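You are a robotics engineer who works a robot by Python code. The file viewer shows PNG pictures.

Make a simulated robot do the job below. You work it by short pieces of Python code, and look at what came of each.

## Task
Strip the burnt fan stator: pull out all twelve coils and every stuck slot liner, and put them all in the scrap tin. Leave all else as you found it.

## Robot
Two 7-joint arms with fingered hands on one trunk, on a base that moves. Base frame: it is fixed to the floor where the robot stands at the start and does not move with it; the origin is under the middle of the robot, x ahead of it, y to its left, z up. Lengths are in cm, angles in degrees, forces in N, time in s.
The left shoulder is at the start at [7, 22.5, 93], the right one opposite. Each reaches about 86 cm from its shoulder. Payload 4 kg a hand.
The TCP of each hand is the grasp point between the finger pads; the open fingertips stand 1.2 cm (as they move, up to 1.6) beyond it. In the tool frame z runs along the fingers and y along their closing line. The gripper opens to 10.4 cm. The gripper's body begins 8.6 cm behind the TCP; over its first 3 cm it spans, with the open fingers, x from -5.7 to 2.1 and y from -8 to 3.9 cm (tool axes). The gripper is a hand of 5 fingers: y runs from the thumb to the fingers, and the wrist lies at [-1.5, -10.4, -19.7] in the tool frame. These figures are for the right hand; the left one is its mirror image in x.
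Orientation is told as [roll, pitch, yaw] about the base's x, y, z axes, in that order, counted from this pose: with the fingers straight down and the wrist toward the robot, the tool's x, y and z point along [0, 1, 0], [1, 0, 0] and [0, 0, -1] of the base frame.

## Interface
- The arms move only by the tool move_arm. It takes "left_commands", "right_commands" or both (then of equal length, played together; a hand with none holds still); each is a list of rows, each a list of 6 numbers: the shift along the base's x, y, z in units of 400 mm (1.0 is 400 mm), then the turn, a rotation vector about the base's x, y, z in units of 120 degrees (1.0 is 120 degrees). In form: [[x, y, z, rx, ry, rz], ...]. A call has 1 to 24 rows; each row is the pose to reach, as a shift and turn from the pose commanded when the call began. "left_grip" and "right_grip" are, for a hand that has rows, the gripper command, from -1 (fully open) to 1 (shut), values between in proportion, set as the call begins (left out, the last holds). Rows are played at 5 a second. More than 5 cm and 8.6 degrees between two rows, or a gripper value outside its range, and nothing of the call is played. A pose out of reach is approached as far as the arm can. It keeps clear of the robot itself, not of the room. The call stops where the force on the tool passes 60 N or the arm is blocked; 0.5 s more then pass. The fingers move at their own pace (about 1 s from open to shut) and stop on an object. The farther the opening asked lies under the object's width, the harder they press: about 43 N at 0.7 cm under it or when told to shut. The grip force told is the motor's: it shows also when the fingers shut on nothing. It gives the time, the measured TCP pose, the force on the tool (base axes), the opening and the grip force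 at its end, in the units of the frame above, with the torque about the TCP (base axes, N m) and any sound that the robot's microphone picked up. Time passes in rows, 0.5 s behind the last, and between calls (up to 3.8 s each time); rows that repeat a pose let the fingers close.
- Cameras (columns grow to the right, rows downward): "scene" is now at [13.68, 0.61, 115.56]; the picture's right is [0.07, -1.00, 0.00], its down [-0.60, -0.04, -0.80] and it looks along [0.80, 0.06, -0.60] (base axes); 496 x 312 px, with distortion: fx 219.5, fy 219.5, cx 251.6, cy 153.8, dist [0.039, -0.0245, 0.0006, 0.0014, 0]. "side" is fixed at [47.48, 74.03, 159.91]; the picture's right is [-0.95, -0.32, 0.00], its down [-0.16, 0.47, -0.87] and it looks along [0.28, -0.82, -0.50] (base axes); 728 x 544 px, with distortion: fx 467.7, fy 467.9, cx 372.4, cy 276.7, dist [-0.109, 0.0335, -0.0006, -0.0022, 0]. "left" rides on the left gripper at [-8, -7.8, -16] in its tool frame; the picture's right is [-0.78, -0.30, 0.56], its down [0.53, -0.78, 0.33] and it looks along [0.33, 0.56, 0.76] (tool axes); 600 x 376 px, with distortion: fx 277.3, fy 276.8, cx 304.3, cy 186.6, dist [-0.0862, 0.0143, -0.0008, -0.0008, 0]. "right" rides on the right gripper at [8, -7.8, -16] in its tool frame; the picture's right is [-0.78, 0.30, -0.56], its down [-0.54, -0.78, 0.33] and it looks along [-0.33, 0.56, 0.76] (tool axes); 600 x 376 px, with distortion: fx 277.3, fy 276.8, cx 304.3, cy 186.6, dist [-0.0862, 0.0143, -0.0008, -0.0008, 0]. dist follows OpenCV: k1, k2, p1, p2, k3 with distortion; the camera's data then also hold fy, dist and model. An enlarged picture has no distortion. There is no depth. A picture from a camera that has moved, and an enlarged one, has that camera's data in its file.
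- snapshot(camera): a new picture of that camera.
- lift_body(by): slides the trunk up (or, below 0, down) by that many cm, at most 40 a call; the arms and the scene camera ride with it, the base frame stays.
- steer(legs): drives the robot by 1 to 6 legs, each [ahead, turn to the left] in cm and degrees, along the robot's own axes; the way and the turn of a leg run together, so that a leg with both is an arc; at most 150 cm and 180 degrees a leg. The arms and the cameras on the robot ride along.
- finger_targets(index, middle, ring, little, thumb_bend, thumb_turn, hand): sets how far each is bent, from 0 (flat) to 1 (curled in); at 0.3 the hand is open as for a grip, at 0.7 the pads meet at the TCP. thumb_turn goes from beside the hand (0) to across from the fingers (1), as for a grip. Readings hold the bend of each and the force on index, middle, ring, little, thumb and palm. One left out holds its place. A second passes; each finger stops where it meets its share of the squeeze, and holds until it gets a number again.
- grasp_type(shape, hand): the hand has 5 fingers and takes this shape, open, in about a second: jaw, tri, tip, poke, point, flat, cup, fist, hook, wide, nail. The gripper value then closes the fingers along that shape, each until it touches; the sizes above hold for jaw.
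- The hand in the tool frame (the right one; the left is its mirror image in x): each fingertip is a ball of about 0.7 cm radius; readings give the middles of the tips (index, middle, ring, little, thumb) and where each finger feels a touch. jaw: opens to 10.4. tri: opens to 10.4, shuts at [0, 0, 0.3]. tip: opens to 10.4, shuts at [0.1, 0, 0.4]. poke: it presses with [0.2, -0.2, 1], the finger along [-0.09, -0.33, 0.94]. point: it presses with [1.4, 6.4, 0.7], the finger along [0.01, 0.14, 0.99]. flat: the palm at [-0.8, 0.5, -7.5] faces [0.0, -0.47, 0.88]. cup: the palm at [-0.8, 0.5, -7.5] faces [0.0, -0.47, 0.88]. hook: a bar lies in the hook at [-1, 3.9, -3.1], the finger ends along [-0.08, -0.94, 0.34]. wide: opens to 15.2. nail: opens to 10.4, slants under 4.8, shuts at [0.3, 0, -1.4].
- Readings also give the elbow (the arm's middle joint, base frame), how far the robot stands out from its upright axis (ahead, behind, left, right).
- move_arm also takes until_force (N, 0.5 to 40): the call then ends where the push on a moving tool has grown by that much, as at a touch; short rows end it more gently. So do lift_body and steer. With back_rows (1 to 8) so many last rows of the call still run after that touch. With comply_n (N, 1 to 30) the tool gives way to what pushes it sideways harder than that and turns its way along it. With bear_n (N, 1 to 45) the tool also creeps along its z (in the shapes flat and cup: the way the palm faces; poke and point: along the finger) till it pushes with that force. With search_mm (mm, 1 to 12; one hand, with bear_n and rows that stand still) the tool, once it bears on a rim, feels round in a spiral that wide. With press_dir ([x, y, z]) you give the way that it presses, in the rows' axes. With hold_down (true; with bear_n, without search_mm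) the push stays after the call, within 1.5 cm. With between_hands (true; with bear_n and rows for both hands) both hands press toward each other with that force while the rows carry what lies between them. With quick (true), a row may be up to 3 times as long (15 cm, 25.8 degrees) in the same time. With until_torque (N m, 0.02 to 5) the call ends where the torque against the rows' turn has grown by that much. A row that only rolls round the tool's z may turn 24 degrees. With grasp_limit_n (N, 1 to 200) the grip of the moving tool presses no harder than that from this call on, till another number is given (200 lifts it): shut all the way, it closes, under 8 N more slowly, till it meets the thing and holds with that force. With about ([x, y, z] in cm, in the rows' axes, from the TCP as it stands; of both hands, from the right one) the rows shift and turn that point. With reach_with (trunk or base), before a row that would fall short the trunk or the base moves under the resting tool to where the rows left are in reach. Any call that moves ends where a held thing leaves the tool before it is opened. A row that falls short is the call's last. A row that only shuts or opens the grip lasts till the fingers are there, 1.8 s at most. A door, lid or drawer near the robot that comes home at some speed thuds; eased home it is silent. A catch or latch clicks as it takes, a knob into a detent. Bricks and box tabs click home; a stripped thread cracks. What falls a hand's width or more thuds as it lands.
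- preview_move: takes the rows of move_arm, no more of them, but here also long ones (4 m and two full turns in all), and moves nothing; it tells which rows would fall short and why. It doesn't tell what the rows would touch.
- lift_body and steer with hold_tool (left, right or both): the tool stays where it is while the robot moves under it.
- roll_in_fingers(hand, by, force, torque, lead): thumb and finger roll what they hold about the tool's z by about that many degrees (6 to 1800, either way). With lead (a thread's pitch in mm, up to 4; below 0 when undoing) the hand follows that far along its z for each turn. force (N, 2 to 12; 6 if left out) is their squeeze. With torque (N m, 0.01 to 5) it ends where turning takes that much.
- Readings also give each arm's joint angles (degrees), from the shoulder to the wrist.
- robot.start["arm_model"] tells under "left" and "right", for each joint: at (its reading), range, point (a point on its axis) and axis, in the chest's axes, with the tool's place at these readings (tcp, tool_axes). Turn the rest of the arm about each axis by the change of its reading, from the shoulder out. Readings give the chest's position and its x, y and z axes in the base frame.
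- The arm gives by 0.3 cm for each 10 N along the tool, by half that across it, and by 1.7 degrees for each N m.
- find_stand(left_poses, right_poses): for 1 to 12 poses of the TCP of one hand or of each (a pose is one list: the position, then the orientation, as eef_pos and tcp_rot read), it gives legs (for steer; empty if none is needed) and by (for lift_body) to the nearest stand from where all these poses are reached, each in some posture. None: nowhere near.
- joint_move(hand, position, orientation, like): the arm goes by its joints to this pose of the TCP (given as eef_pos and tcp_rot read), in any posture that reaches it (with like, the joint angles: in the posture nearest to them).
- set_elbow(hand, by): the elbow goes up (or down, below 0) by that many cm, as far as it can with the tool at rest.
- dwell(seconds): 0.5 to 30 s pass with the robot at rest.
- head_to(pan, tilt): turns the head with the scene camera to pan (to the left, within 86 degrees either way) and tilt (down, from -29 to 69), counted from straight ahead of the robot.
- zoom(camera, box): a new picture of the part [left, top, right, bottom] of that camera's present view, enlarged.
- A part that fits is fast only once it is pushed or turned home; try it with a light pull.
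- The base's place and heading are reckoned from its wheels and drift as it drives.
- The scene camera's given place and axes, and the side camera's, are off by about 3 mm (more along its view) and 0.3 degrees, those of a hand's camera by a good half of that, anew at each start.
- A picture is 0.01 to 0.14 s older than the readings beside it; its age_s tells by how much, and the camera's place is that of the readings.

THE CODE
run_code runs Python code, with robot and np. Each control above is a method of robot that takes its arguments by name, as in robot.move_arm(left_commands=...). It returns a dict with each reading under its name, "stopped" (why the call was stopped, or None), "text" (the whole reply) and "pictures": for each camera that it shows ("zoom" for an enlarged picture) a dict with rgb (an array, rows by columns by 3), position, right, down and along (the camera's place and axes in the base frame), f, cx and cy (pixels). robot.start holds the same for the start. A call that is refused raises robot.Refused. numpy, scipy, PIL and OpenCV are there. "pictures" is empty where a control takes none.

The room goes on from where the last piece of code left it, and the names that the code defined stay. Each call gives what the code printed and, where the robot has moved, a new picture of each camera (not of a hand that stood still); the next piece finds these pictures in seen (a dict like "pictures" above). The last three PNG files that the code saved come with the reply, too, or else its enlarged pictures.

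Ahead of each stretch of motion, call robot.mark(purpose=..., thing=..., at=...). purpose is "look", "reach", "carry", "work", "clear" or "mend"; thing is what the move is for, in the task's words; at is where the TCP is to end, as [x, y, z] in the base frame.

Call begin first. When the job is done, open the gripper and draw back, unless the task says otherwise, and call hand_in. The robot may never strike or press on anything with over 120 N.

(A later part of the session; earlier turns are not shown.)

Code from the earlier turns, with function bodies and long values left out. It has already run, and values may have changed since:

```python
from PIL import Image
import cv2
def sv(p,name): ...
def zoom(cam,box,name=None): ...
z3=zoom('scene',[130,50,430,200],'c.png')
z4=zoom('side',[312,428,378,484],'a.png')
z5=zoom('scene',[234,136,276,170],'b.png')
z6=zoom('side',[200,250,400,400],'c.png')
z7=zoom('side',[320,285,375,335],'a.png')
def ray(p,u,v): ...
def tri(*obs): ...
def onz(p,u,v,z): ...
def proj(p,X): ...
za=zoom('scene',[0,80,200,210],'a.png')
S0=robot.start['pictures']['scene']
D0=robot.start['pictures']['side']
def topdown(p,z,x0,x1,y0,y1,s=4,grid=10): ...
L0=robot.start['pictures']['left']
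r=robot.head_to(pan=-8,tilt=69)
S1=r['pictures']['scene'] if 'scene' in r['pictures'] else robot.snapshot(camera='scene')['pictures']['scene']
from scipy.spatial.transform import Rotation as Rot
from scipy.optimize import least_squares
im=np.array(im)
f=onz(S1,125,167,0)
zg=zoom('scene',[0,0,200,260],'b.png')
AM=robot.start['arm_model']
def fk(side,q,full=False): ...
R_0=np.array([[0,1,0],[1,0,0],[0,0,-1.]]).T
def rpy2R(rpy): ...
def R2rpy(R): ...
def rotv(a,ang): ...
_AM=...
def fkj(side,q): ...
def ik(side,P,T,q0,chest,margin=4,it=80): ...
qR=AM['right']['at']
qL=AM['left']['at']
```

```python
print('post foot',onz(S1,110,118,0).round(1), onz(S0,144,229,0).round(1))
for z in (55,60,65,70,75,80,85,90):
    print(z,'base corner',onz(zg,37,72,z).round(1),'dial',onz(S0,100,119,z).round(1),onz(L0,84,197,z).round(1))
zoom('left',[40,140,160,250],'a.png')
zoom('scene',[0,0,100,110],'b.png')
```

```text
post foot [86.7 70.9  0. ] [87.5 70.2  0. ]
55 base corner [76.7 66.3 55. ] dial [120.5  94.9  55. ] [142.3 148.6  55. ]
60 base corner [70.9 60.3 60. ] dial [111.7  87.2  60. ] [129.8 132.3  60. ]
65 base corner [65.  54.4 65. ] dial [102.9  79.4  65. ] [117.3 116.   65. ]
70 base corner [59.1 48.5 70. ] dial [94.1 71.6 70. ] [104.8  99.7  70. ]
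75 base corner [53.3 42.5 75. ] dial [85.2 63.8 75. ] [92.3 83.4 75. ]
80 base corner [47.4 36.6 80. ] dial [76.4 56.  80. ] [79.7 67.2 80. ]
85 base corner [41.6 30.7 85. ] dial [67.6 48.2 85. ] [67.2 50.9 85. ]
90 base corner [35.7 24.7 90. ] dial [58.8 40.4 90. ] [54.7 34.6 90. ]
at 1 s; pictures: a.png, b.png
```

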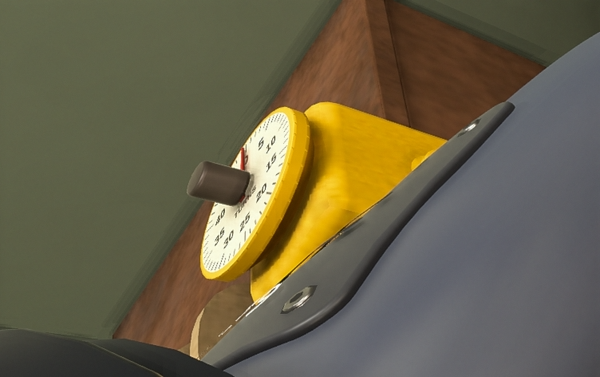

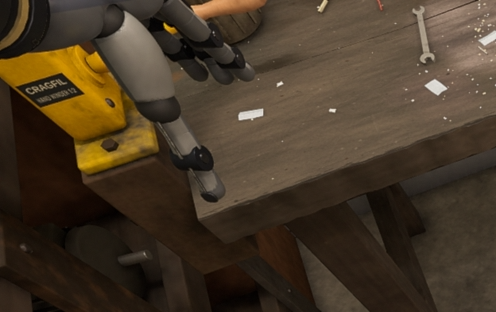

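```python
ST={}
def upd(r):
    for k,v in r.items():
        if k not in('pictures','text'): ST[k]=v
    return r
upd(r)
def pose(side): return np.array(ST[side+'_eef_pos'],float),rpy2R(ST[side+'_tcp_rot'])
def show(r,sides=('right',)):
    print('t',r.get('t'),'stopped',r['stopped'])
    for s in sides:
        print(' ',s,r[s+'_eef_pos'],r[s+'_tcp_rot'],'F',r[s+'_wrist_force'],'w',r[s+'_grip_width'],'gf',r[s+'_grip_force'],'ff',r[s+'_finger forces'])
def torows(side,poses,base=None):
    P0,R0_=base if base is not None else pose(side)
    return [list(np.r_[(np.array(P)-P0)/40,np.degrees(Rot.from_matrix(R@R0_.T).as_rotvec())/120].astype(float)) for P,R in poses]
def ease(n):
    s=np.arange(1,n+1)/n
    return s if n<3 else 0.5*s+0.5*(1-np.cos(np.pi*s))/2
def line(A,B,n):
    rv=Rot.from_matrix(B[1]@A[1].T).as_rotvec()
    return [(A[0]+(np.array(B[0])-A[0])*s,Rot.from_rotvec(rv*s).as_matrix()@A[1]) for s in ease(n)]
def gval(w): return float(np.clip(1-2*w/10.4,-1,1))
robot.mark(purpose='reach',thing='burnt fan stator',at=[53.6,1,82])
r=upd(robot.grasp_type(shape='tip',hand='right'));print(r['right_fingertips'],r['right_bend'])
A=pose('left');B=(np.array([53.6,1,82]),A[1])
Ar=pose('right');Br=(Ar[0]+[0,-2,1.5],Ar[1])
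r=upd(robot.move_arm(left_commands=torows('left',line(A,B,9)),right_commands=torows('right',line(Ar,Br,9)),right_grip=gval(2.4)))
print(r['text'])
```

```text
[[0.03, 5.84, 0.32], [-0.9, -0.3, -4.57], [-2.5, -0.68, -4.97], [-3.72, -0.77, -5.75], [0.06, -5.91, 0.17]] [0.31, 0.92, 0.92, 0.93, 0.33, 0.97]
t: 4.6
left_eef_pos: [53.42, 1.04, 82.02]
left_tcp_rot: [0.2, 0.0, 0.1]
left_wrist_force: [-0.3, -0.2, 0.2]
left_ft_torque: [0.03, 0.02, 0.0]
left_grip_width: 10.36
left_grip_force: 0.0
left_shape: jaw
left_bend: [0.3, 0.3, 0.3, 0.3, 0.3, 0.97]
left_finger forces: [0.0, 0.0, 0.1, 0.1, 0.0, 0.0]
left_fingertips: [[-0.61, 5.76, 0.34], [1.12, 5.89, 0.43], [2.76, 5.97, -0.02], [4.3, 5.69, -1.89], [0.02, -5.86, 0.24]]
left_joint angles: [84.9, 18.6, -68.2, 105.1, 52.4, -104.0, 74.0]
left_elbow: [38.92, 31.22, 91.03]
right_eef_pos: [54.59, -27.24, 81.47]
right_tcp_rot: [0.1, 0.0, 0.0]
right_wrist_force: [-0.8, -0.3, 0.1]
right_ft_torque: [0.01, 0.01, -0.01]
right_grip_width: 2.3
right_grip_force: 0.1
right_shape: tip
right_bend: [0.61, 0.93, 0.95, 0.96, 0.61, 1.0]
right_finger forces: [0.0, 0.1, 0.1, 0.0, 0.0, 0.1]
right_fingertips: [[0.0, 1.79, 0.37], [-0.82, -0.39, -4.65], [-2.54, -0.7, -5.53], [-3.62, -0.8, -6.1], [0.0, -2.06, 0.29]]
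right_joint angles: [61.5, 51.8, -36.7, 113.2, -124.1, 97.8, -139.1]
right_elbow: [26.75, -47.58, 84.02]
left joints allow a turn about the tool's z of: [170.0, -130.0]
right joints allow a turn about the tool's z of: [320.0, -30.0]
trunk travel left (down, up): [-42.5, 51.5]
robot x, y, heading: [0.34, -0.07, 0.2]
stands out: [61.0, 27.0, 38.0, 55.8]
chest position: [-0.01, 0.04, 92.88]
chest axes: [[1.0, 0.0001, -0.0001], [-0.0001, 1.0, 0.0001], [0.0001, -0.0001, 1.0]]
head pan, tilt: [-8.0, 68.8]
at 5 s; pictures: scene, right, left, side
```

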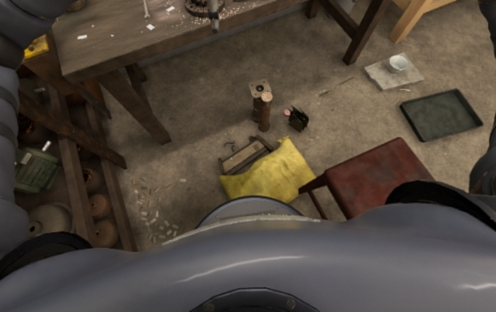

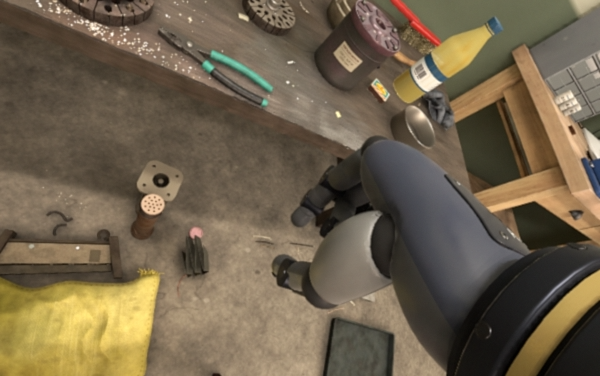

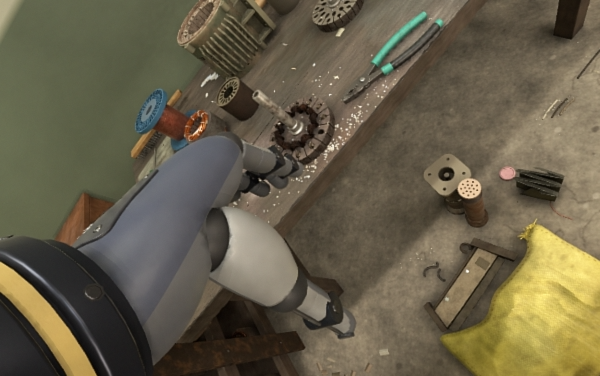

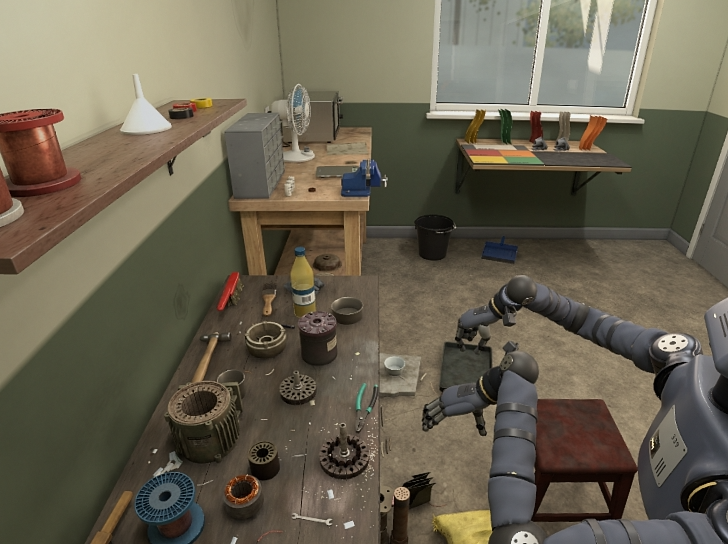

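```python
H1=zoom('side',[440,280,540,360],'a.png');H1pose=pose('right');H1tips=ST['right_fingertips']
H1r=zoom('right',[240,130,400,320])
L1=zoom('left',[235,80,345,175]);L1pose=pose('left')
robot.mark(purpose='reach',thing='burnt fan stator',at=[76.3,-4.3,81.5])
r=upd(robot.steer(legs=[[16,20]]))
print(r['text'])
r=upd(robot.head_to(pan=-28,tilt=40))
```

```text
t: 10.3
left_eef_pos: [64.63, 18.98, 81.87]
left_tcp_rot: [0.0, 0.0, 17.2]
left_wrist_force: [-0.5, 0.2, -0.5]
left_ft_torque: [0.0, -0.03, 0.0]
left_grip_width: 10.36
left_grip_force: 0.1
left_shape: jaw
left_bend: [0.3, 0.3, 0.3, 0.3, 0.3, 0.97]
left_finger forces: [0.0, 0.0, 0.0, 0.0, 0.0, 0.0]
left_fingertips: [[-0.61, 5.76, 0.34], [1.12, 5.89, 0.43], [2.76, 5.97, -0.02], [4.3, 5.69, -1.89], [0.02, -5.86, 0.24]]
left_joint angles: [84.9, 18.7, -68.1, 105.2, 52.3, -103.9, 73.9]
left_elbow: [41.54, 43.36, 91.27]
right_eef_pos: [74.05, -7.69, 81.48]
right_tcp_rot: [0.0, 0.1, 17.3]
right_wrist_force: [0.2, 0.5, -0.2]
right_ft_torque: [0.01, 0.02, 0.0]
right_grip_width: 2.44
right_grip_force: 0.0
right_shape: tip
right_bend: [0.61, 0.93, 0.95, 0.96, 0.61, 1.0]
right_finger forces: [0.0, 0.0, 0.0, 0.1, 0.1, 0.0]
right_fingertips: [[-0.03, 1.89, 0.41], [-0.82, -0.39, -4.65], [-2.54, -0.7, -5.53], [-3.62, -0.8, -6.1], [0.0, -2.06, 0.29]]
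right_joint angles: [61.5, 51.9, -36.6, 113.2, -124.0, 97.8, -139.1]
right_elbow: [53.56, -35.75, 84.2]
trunk travel left (down, up): [-42.4, 51.6]
robot x, y, heading: [13.72, 2.0, 17.3]
stands out: [61.0, 27.0, 38.0, 55.8]
chest position: [13.72, 1.98, 92.9]
chest axes: [[0.955, 0.2966, -0.0002], [-0.2966, 0.955, 0.0001], [0.0002, -0.0001, 1.0]]
head pan, tilt: [-8.0, 68.8]
stops so far: 1
stopped in leg 1: the robot was blocked (the scanner: something stands in the base's way); the commanded pose is now the measured one
at 12 s; pictures: scene, right, left, side, a.png
```

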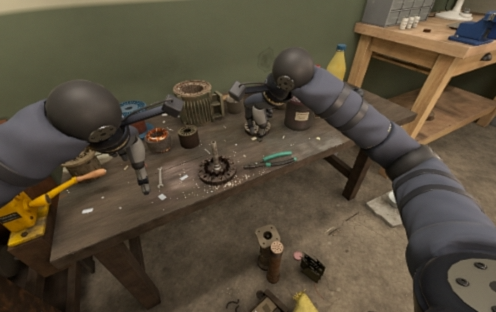

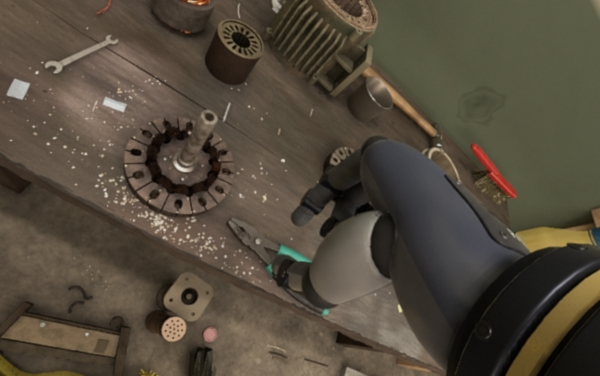

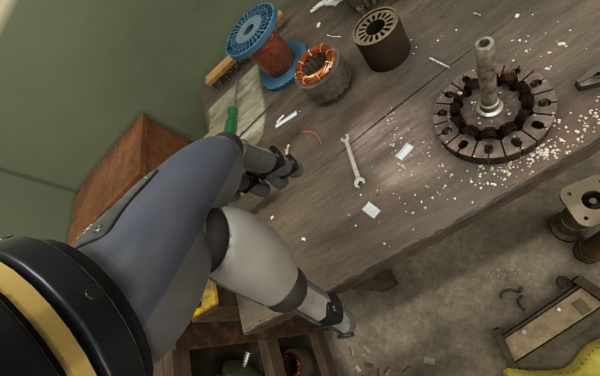

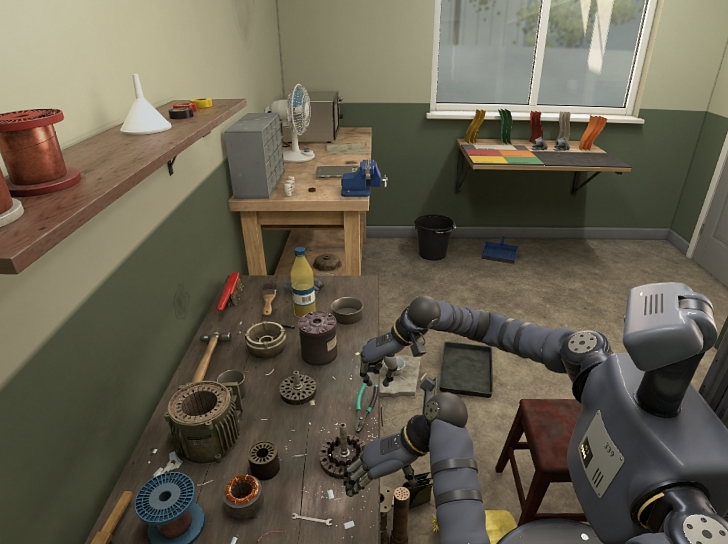

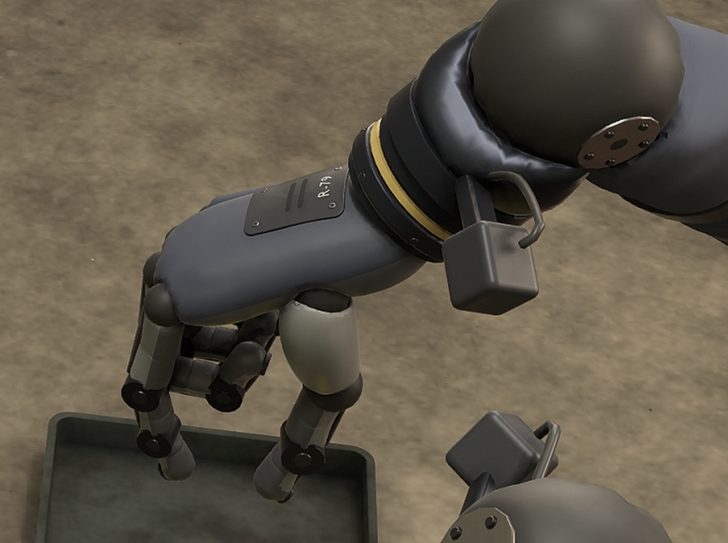

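```python
R2=zoom('right',[115,100,245,220],'a.png');R2pose=pose('right')
L2=zoom('left',[420,30,570,170],'b.png');L2pose=pose('left')
S2=zoom('scene',[190,138,244,188],'c.png')
for z in (R2,L2,S2): print({k:v for k,v in z.items() if k!='rgb'})
ch=(np.array(ST['chest position']),17.3)
for yaw in (-10,-25,-40):
  print(yaw,[(p,round(ik('right',[99.5,-53,73],rpy2R([0,p,yaw]),ST['right_joint angles'],ch,margin=2)[1],1)) for p in (-10,-20,-30,-40,-50,-60)])
```

```text
{'position': array([64.21, -2.46, 97.49]), 'right': array([ 0.514 , -0.6528,  0.5564]), 'down': array([-0.5833, -0.7416, -0.3314]), 'along': array([ 0.6289, -0.1542, -0.762 ]), 'f': 830.2, 'cx': 685.9, 'cy': 271.8, 'age_s': 0.093}
{'position': array([59.65,  8.92, 97.88]), 'right': array([-0.0512, -0.8293, -0.5564]), 'down': array([-0.901 ,  0.2786, -0.3324]), 'along': array([ 0.4307,  0.4843, -0.7615]), 'f': 665.7, 'cx': -195.7, 'cy': 417.0, 'age_s': 0.112}
{'position': array([ 26.97,   1.99, 114.99]), 'right': array([-0.1862, -0.9825,  0.    ]), 'down': array([-0.6319,  0.1198, -0.7657]), 'along': array([ 0.7523, -0.1425, -0.6432]), 'f': 1369.3, 'cx': 463.4, 'cy': 98.6, 'age_s': 0.113}
-10 [(-10, np.float64(4.5)), (-20, np.float64(3.0)), (-30, np.float64(1.8)), (-40, np.float64(0.0)), (-50, np.float64(0.0)), (-60, np.float64(0.0))]
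-25 [(-10, np.float64(2.4)), (-20, np.float64(0.3)), (-30, np.float64(0.0)), (-40, np.float64(0.7)), (-50, np.float64(1.4)), (-60, np.float64(1.8))]
-40 [(-10, np.float64(9.5)), (-20, np.float64(0.3)), (-30, np.float64(0.0)), (-40, np.float64(0.0)), (-50, np.float64(1.2)), (-60, np.float64(2.2))]
at 12 s; pictures: a.png, b.png, c.png
```

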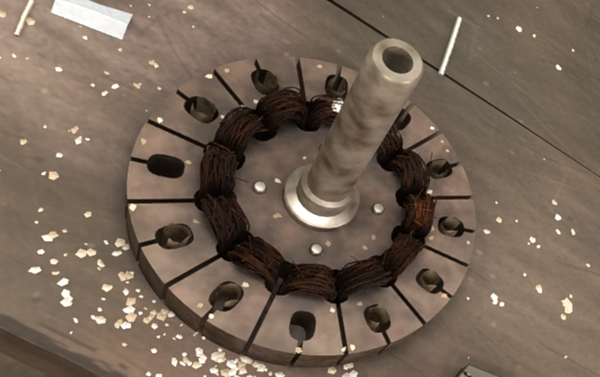

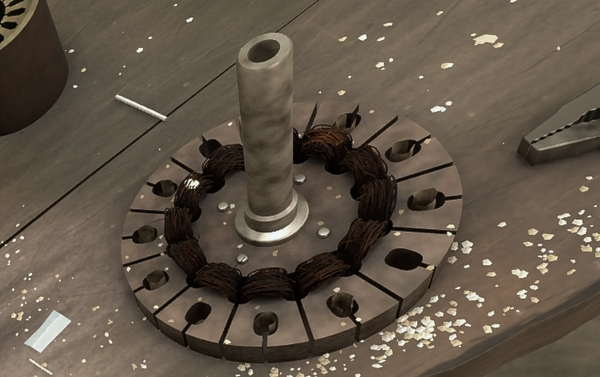

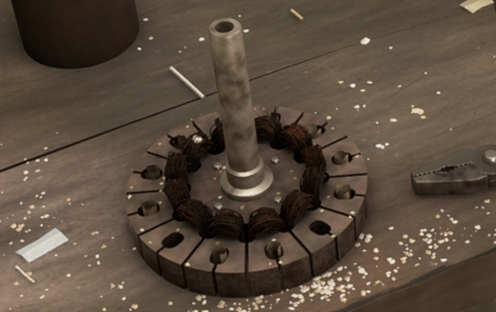

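```python
print('shaft',tri((R2,397,59),(L2,264,50)),tri((R2,397,59),(L2,264,50),(S2,225,27)))
for a,b in (((260,187),(242,259)),((316,249),(323,232)),((378,209),(300,179)),((165,165),(197,313)),((302,325),(403,259)),((457,18),(116,97)),((442,73),(166,119))):
    print(tri((R2,*a),(L2,*b)))
# sharper enlargements
Ra=zoom('right',[130,165,215,218],'a.png')
La=zoom('left',[470,110,560,166],'b.png')
Lb=zoom('left',[490,62,570,135],'c.png')
```

```text
shaft (array([78.32,  3.73, 77.4 ]), [0.24, 0.24]) (array([78.45,  3.62, 77.16]), [0.22, 0.33, 0.25])
(array([76.94,  5.19, 67.74]), [0.26, 0.26])
(array([76.82,  2.32, 67.83]), [0.28, 0.28])
(array([79.73,  2.21, 67.72]), [0.28, 0.28])
(array([75.07,  7.42, 67.78]), [0.26, 0.26])
(array([74.57,  0.51, 67.82]), [0.28, 0.28])
(array([90.27,  7.44, 66.05]), [0.29, 0.29])
(array([87.54,  5.68, 65.9 ]), [0.23, 0.23])
at 12 s; pictures: a.png, b.png, c.png
```

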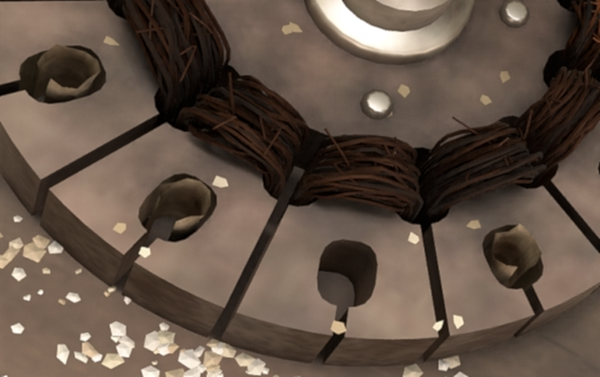

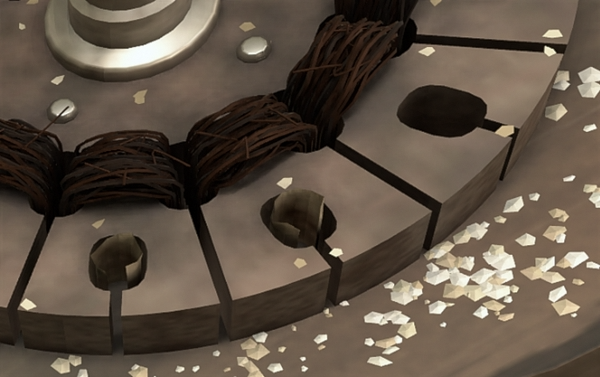

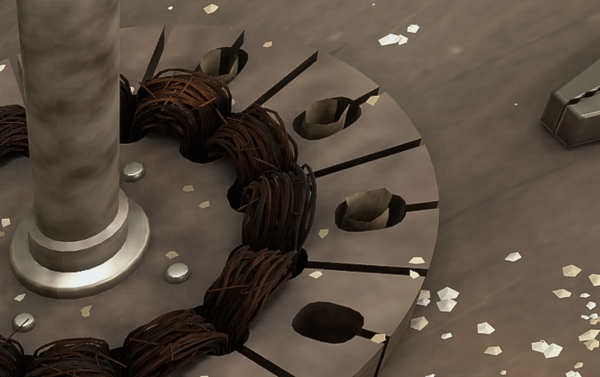

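```python
def rect(p,z,c,half=7.0,s=50):
    return topdown(p,z,c[0]-half,c[0]+half,c[1]-half,c[1]+half,s,grid=0)
ims=[rect(p,67.6,(78.4,3.7),7,35) for p in (R2,L2,S2,z4)]
Image.fromarray(np.vstack([np.hstack(ims[:2]),np.hstack(ims[2:])])).save('a.png')
def bright(p,g=0.6,scale=1.5):
    a=(255*(p['rgb']/255.)**g).astype(np.uint8)
    return Image.fromarray(a).resize((int(a.shape[1]*scale),int(a.shape[0]*scale)),Image.LANCZOS)
bright(z4).save('b.png')
bright(zoom('scene',[200,156,236,186]),scale=2.2).save('c.png')
```

```text
at 12 s; pictures: a.png, b.png, c.png
```

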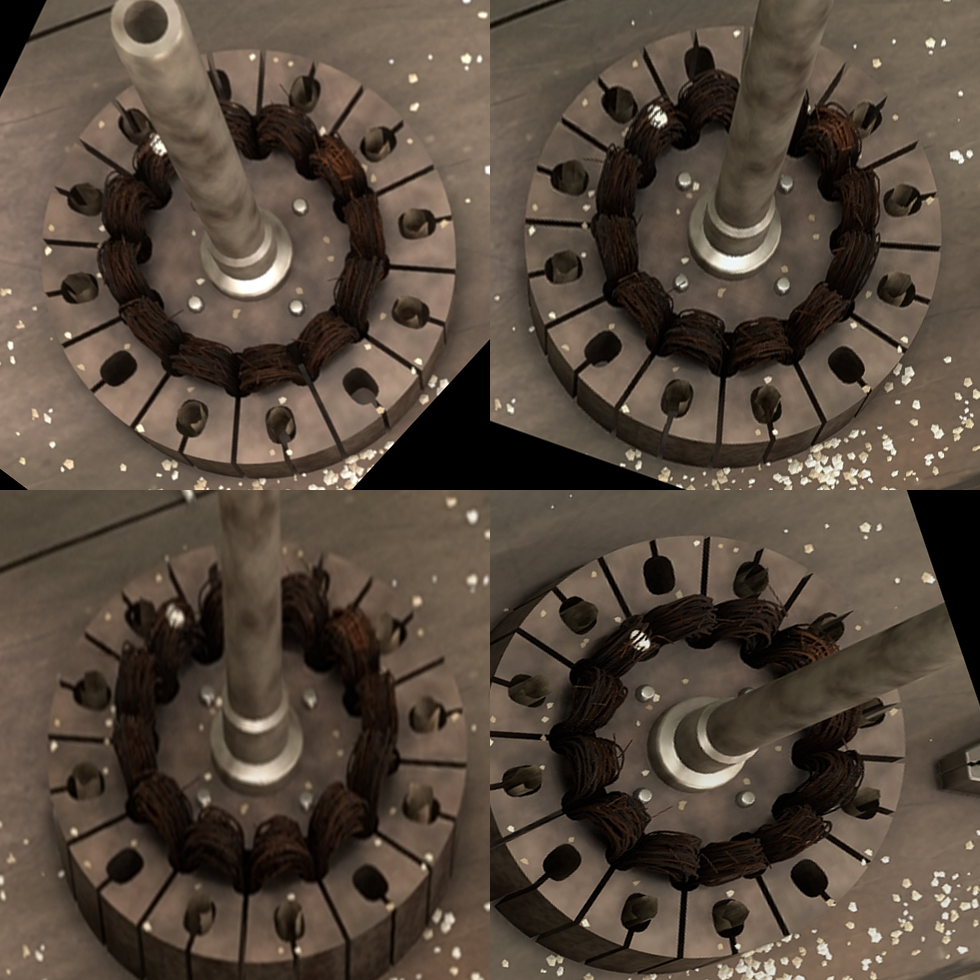

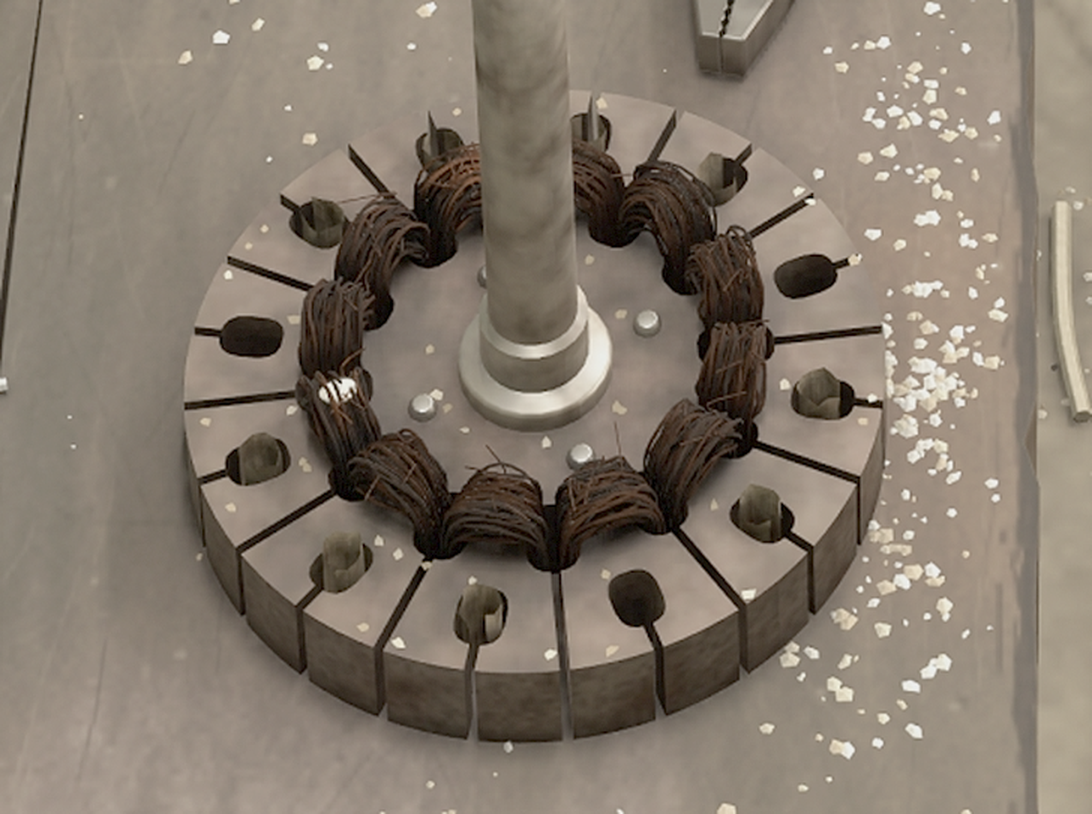

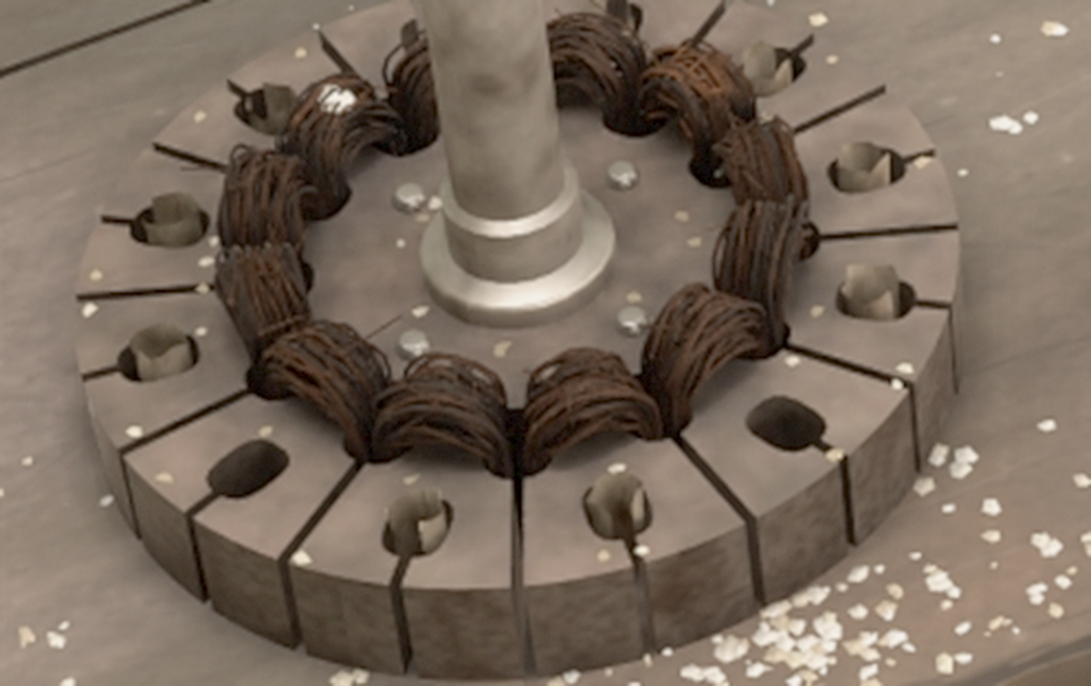

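```python
from scipy.ndimage import map_coordinates,gaussian_filter
def gray(p): return p['rgb'].astype(float).mean(2)
def samp(p,g,X):
    uv=proj(p,X.reshape(-1,3));return map_coordinates(g,[uv[:,1],uv[:,0]],order=1,cval=np.nan).reshape(X.shape[:-1])
def fitslits(p,zt,c0,th0=None,span=1.2,verbose=False):
    g=gray(p);rs=np.linspace(4.3,5.7,8)
    def score(c,th):
        a=np.radians(th+30*np.arange(12))[:,None]
        er=np.stack([np.cos(a),np.sin(a),0*a],-1);et=np.stack([-np.sin(a),np.cos(a),0*a],-1)
        X=np.array([c[0],c[1],zt])+er*rs[None,:,None]
        m=samp(p,g,X);l=samp(p,g,X+et*.2);r=samp(p,g,X-et*.2)
        d=(np.minimum(l,r)-m)/(np.minimum(l,r)+10)
        return np.nansum(np.clip(d,0,.5))
    best=(-1,)
    ths=[th0] if th0 is not None else np.arange(-6,3,1.)
    for th in ths:
        for dx in np.arange(-span,span+.01,.1):
            for dy in np.arange(-span,span+.01,.1):
                s=score((c0[0]+dx,c0[1]+dy),th)
                if s>best[0]:best=(s,c0[0]+dx,c0[1]+dy,th)
    x=np.array(best[1:]);ts=np.linspace(-.25,.25,26)
    for it in range(3):
        pts=[];ks=[]
        for k in range(12):
            a=np.radians(x[2]+30*k);er=np.array([np.cos(a),np.sin(a),0]);et=np.array([-np.sin(a),np.cos(a),0])
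            X=np.array([x[0],x[1],zt])+er*rs[:,None,None]+et*ts[None,:,None]
            V=samp(p,g,X)
            for i,v in enumerate(V):
                if np.isnan(v).any():continue
                l,r=v[:3].mean(),v[-3:].mean()
                if abs(l-r)>.2*max(l,r) or v.min()>.72*min(l,r):continue
                w=np.clip(min(l,r)*.85-v,0,None);t=(w*ts).sum()/w.sum()
                pts.append(np.array([x[0],x[1],zt])+er*rs[i]+et*t);ks.append(k)
        pts=np.array(pts);ks=np.array(ks)
        def res(x):
            a=np.radians(x[2]+30*ks);return -(pts[:,0]-x[0])*np.sin(a)+(pts[:,1]-x[1])*np.cos(a)
        o=least_squares(res,x,loss='soft_l1',f_scale=.02);x=o.x
    return x.round(3),len(set(ks)),round(float(np.median(abs(res(x)))),3)
for n,p in dict(R2=R2,L2=L2,S2=S2,z4=z4,z5=z5,L1=L1).items():
    print(n,fitslits(p,67.6,(78.4,3.7)))
P,R=H1pose
def on_tool_x(p,u,v,x,P,R):
    o,d=ray(p,u,v);o=R.T@(o-P);d=R.T@d;return (o+d*(x-o[0])/d[0]).round(2)
print('tips',H1tips)
for n,(u,v,x) in dict(itip=(178,465,0),dip=(157,440,.9),pip=(141,393,1.3),mcp=(160,303,1),ttip=(272,482,0),ip=(303,457,1.0),tmcp=(330,390,0),cmc=(325,298,.5)).items():
    print(n,on_tool_x(H1,u,v,x,P,R))
bright(H1r).save('a.png')
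bright(zoom('side',[350,330,420,395])).save('b.png')
bright(zoom('scene',[230,80,290,140]),scale=2).save('c.png')
```

```text
R2 (array([78.084,  3.615, -4.159]), 11, 0.002)
L2 (array([78.696,  3.775, -3.852]), 11, 0.005)
S2 (array([77.942,  3.386, -4.01 ]), 11, 0.009)
z4 (array([78.075,  4.897, -3.649]), 11, 0.003)
z5 (array([77.836,  3.837, -3.633]), 11, 0.009)
L1 (array([78.47 ,  3.843, -3.385]), 11, 0.008)
tips [[0.0, 1.79, 0.37], [-0.82, -0.39, -4.65], [-2.54, -0.7, -5.53], [-3.62, -0.8, -6.1], [0.0, -2.06, 0.29]]
itip [0.   1.42 0.54]
dip [ 0.9   2.28 -1.17]
pip [ 1.3   3.07 -3.59]
mcp [ 1.    2.77 -7.79]
ttip [ 0.   -2.3   0.44]
ip [ 1.   -3.38 -1.84]
tmcp [ 0.   -3.98 -4.53]
cmc [ 0.5  -3.31 -9.08]
at 12 s; pictures: a.png, b.png, c.png
```

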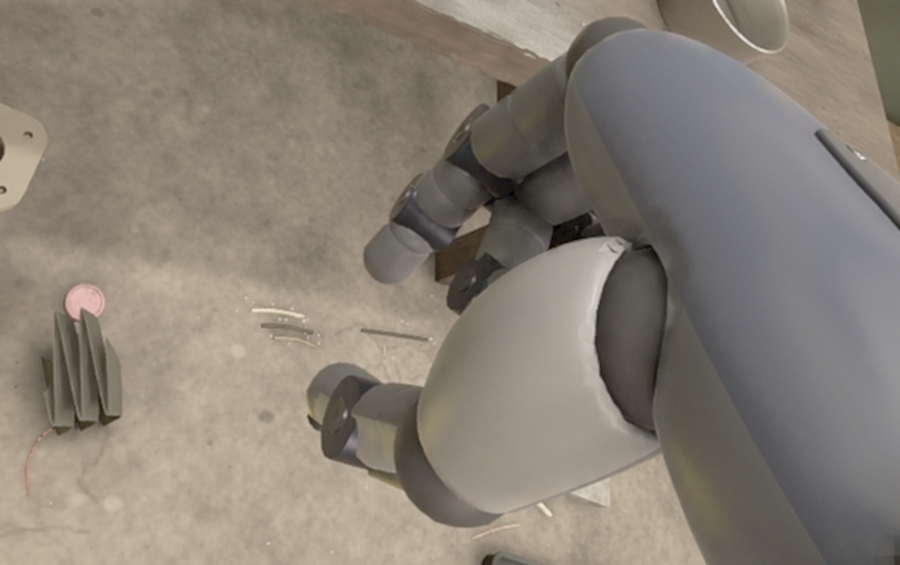

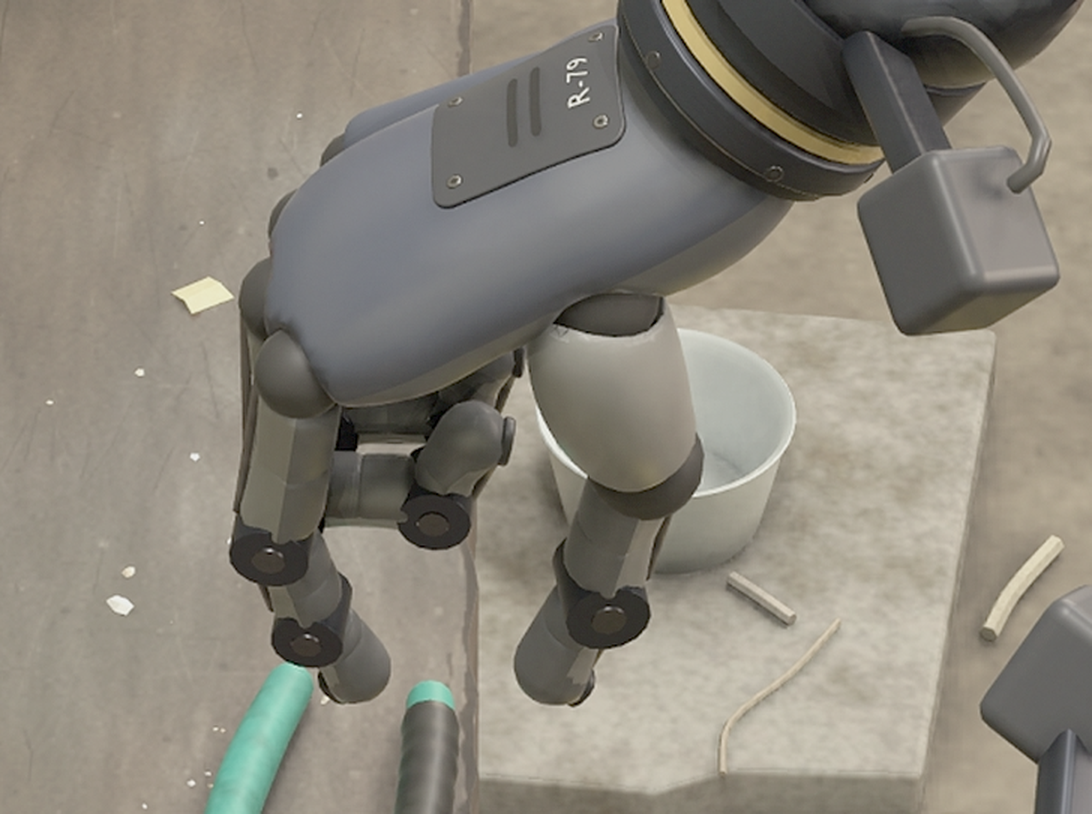

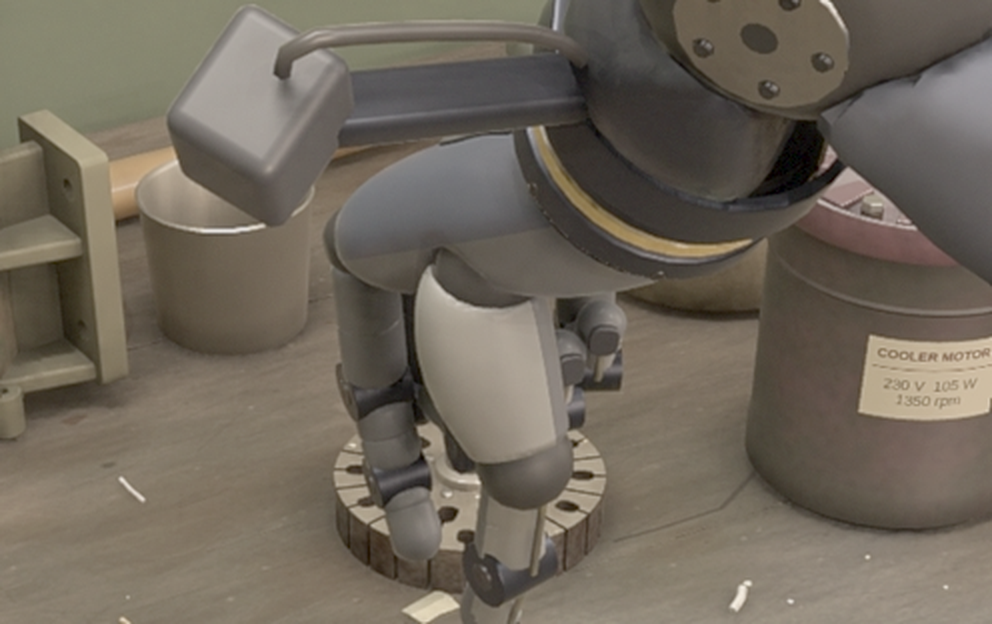

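```python
def circ(im,p,X,rad,col,sc=1):
    uv=proj(p,X)[0];d=(np.array(X)-p['position'])@np.array(p['along'])
    o=np.array(p['position']);n=(np.array(X)-o);L=np.linalg.norm(n);n/=L
    a=np.cross(n,[0.3,.5,1]);a/=np.linalg.norm(a);b=np.cross(n,a)
    t=np.linspace(0,2*np.pi,40)[:,None]
    q=(proj(p,np.array(X)+rad*(np.cos(t)*a+np.sin(t)*b))+.5)*sc-.5
    cv2.polylines(im,[np.round(q*8).astype(np.int32)],True,col,1,cv2.LINE_AA,3)
def tipsW(side):
    P,R=pose(side);return P+np.array(ST[side+'_fingertips'])@R.T
F1=zoom('right',[255,195,345,295])
im=np.array(bright(F1,scale=2.5))
for X in tipsW('right')[[0,4]]: circ(im,F1,X,.7,(0,255,0),2.5)
Image.fromarray(im).save('a.png')
print(ST['right_fingertips'],ST['right_eef_pos'],ST['right_tcp_rot'],F1['f'])
F2=zoom('side',[355,360,405,395])
im=np.array(bright(F2,scale=1.5))
for X in tipsW('right'): circ(im,F2,X,.7,(0,255,0),1.5)
Image.fromarray(im).save('b.png')
F3=zoom('scene',[240,110,280,140])
im=np.array(bright(F3,scale=2))
for X in tipsW('right'): circ(im,F3,X,.7,(0,255,0),2)
Image.fromarray(im).save('c.png')
```

```text
[[-0.03, 1.89, 0.41], [-0.82, -0.39, -4.65], [-2.54, -0.7, -5.53], [-3.62, -0.8, -6.1], [0.0, -2.06, 0.29]] [74.05, -7.68, 81.48] [0.0, 0.1, 17.3] 1024.3
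at 12 s; pictures: a.png, b.png, c.png
```

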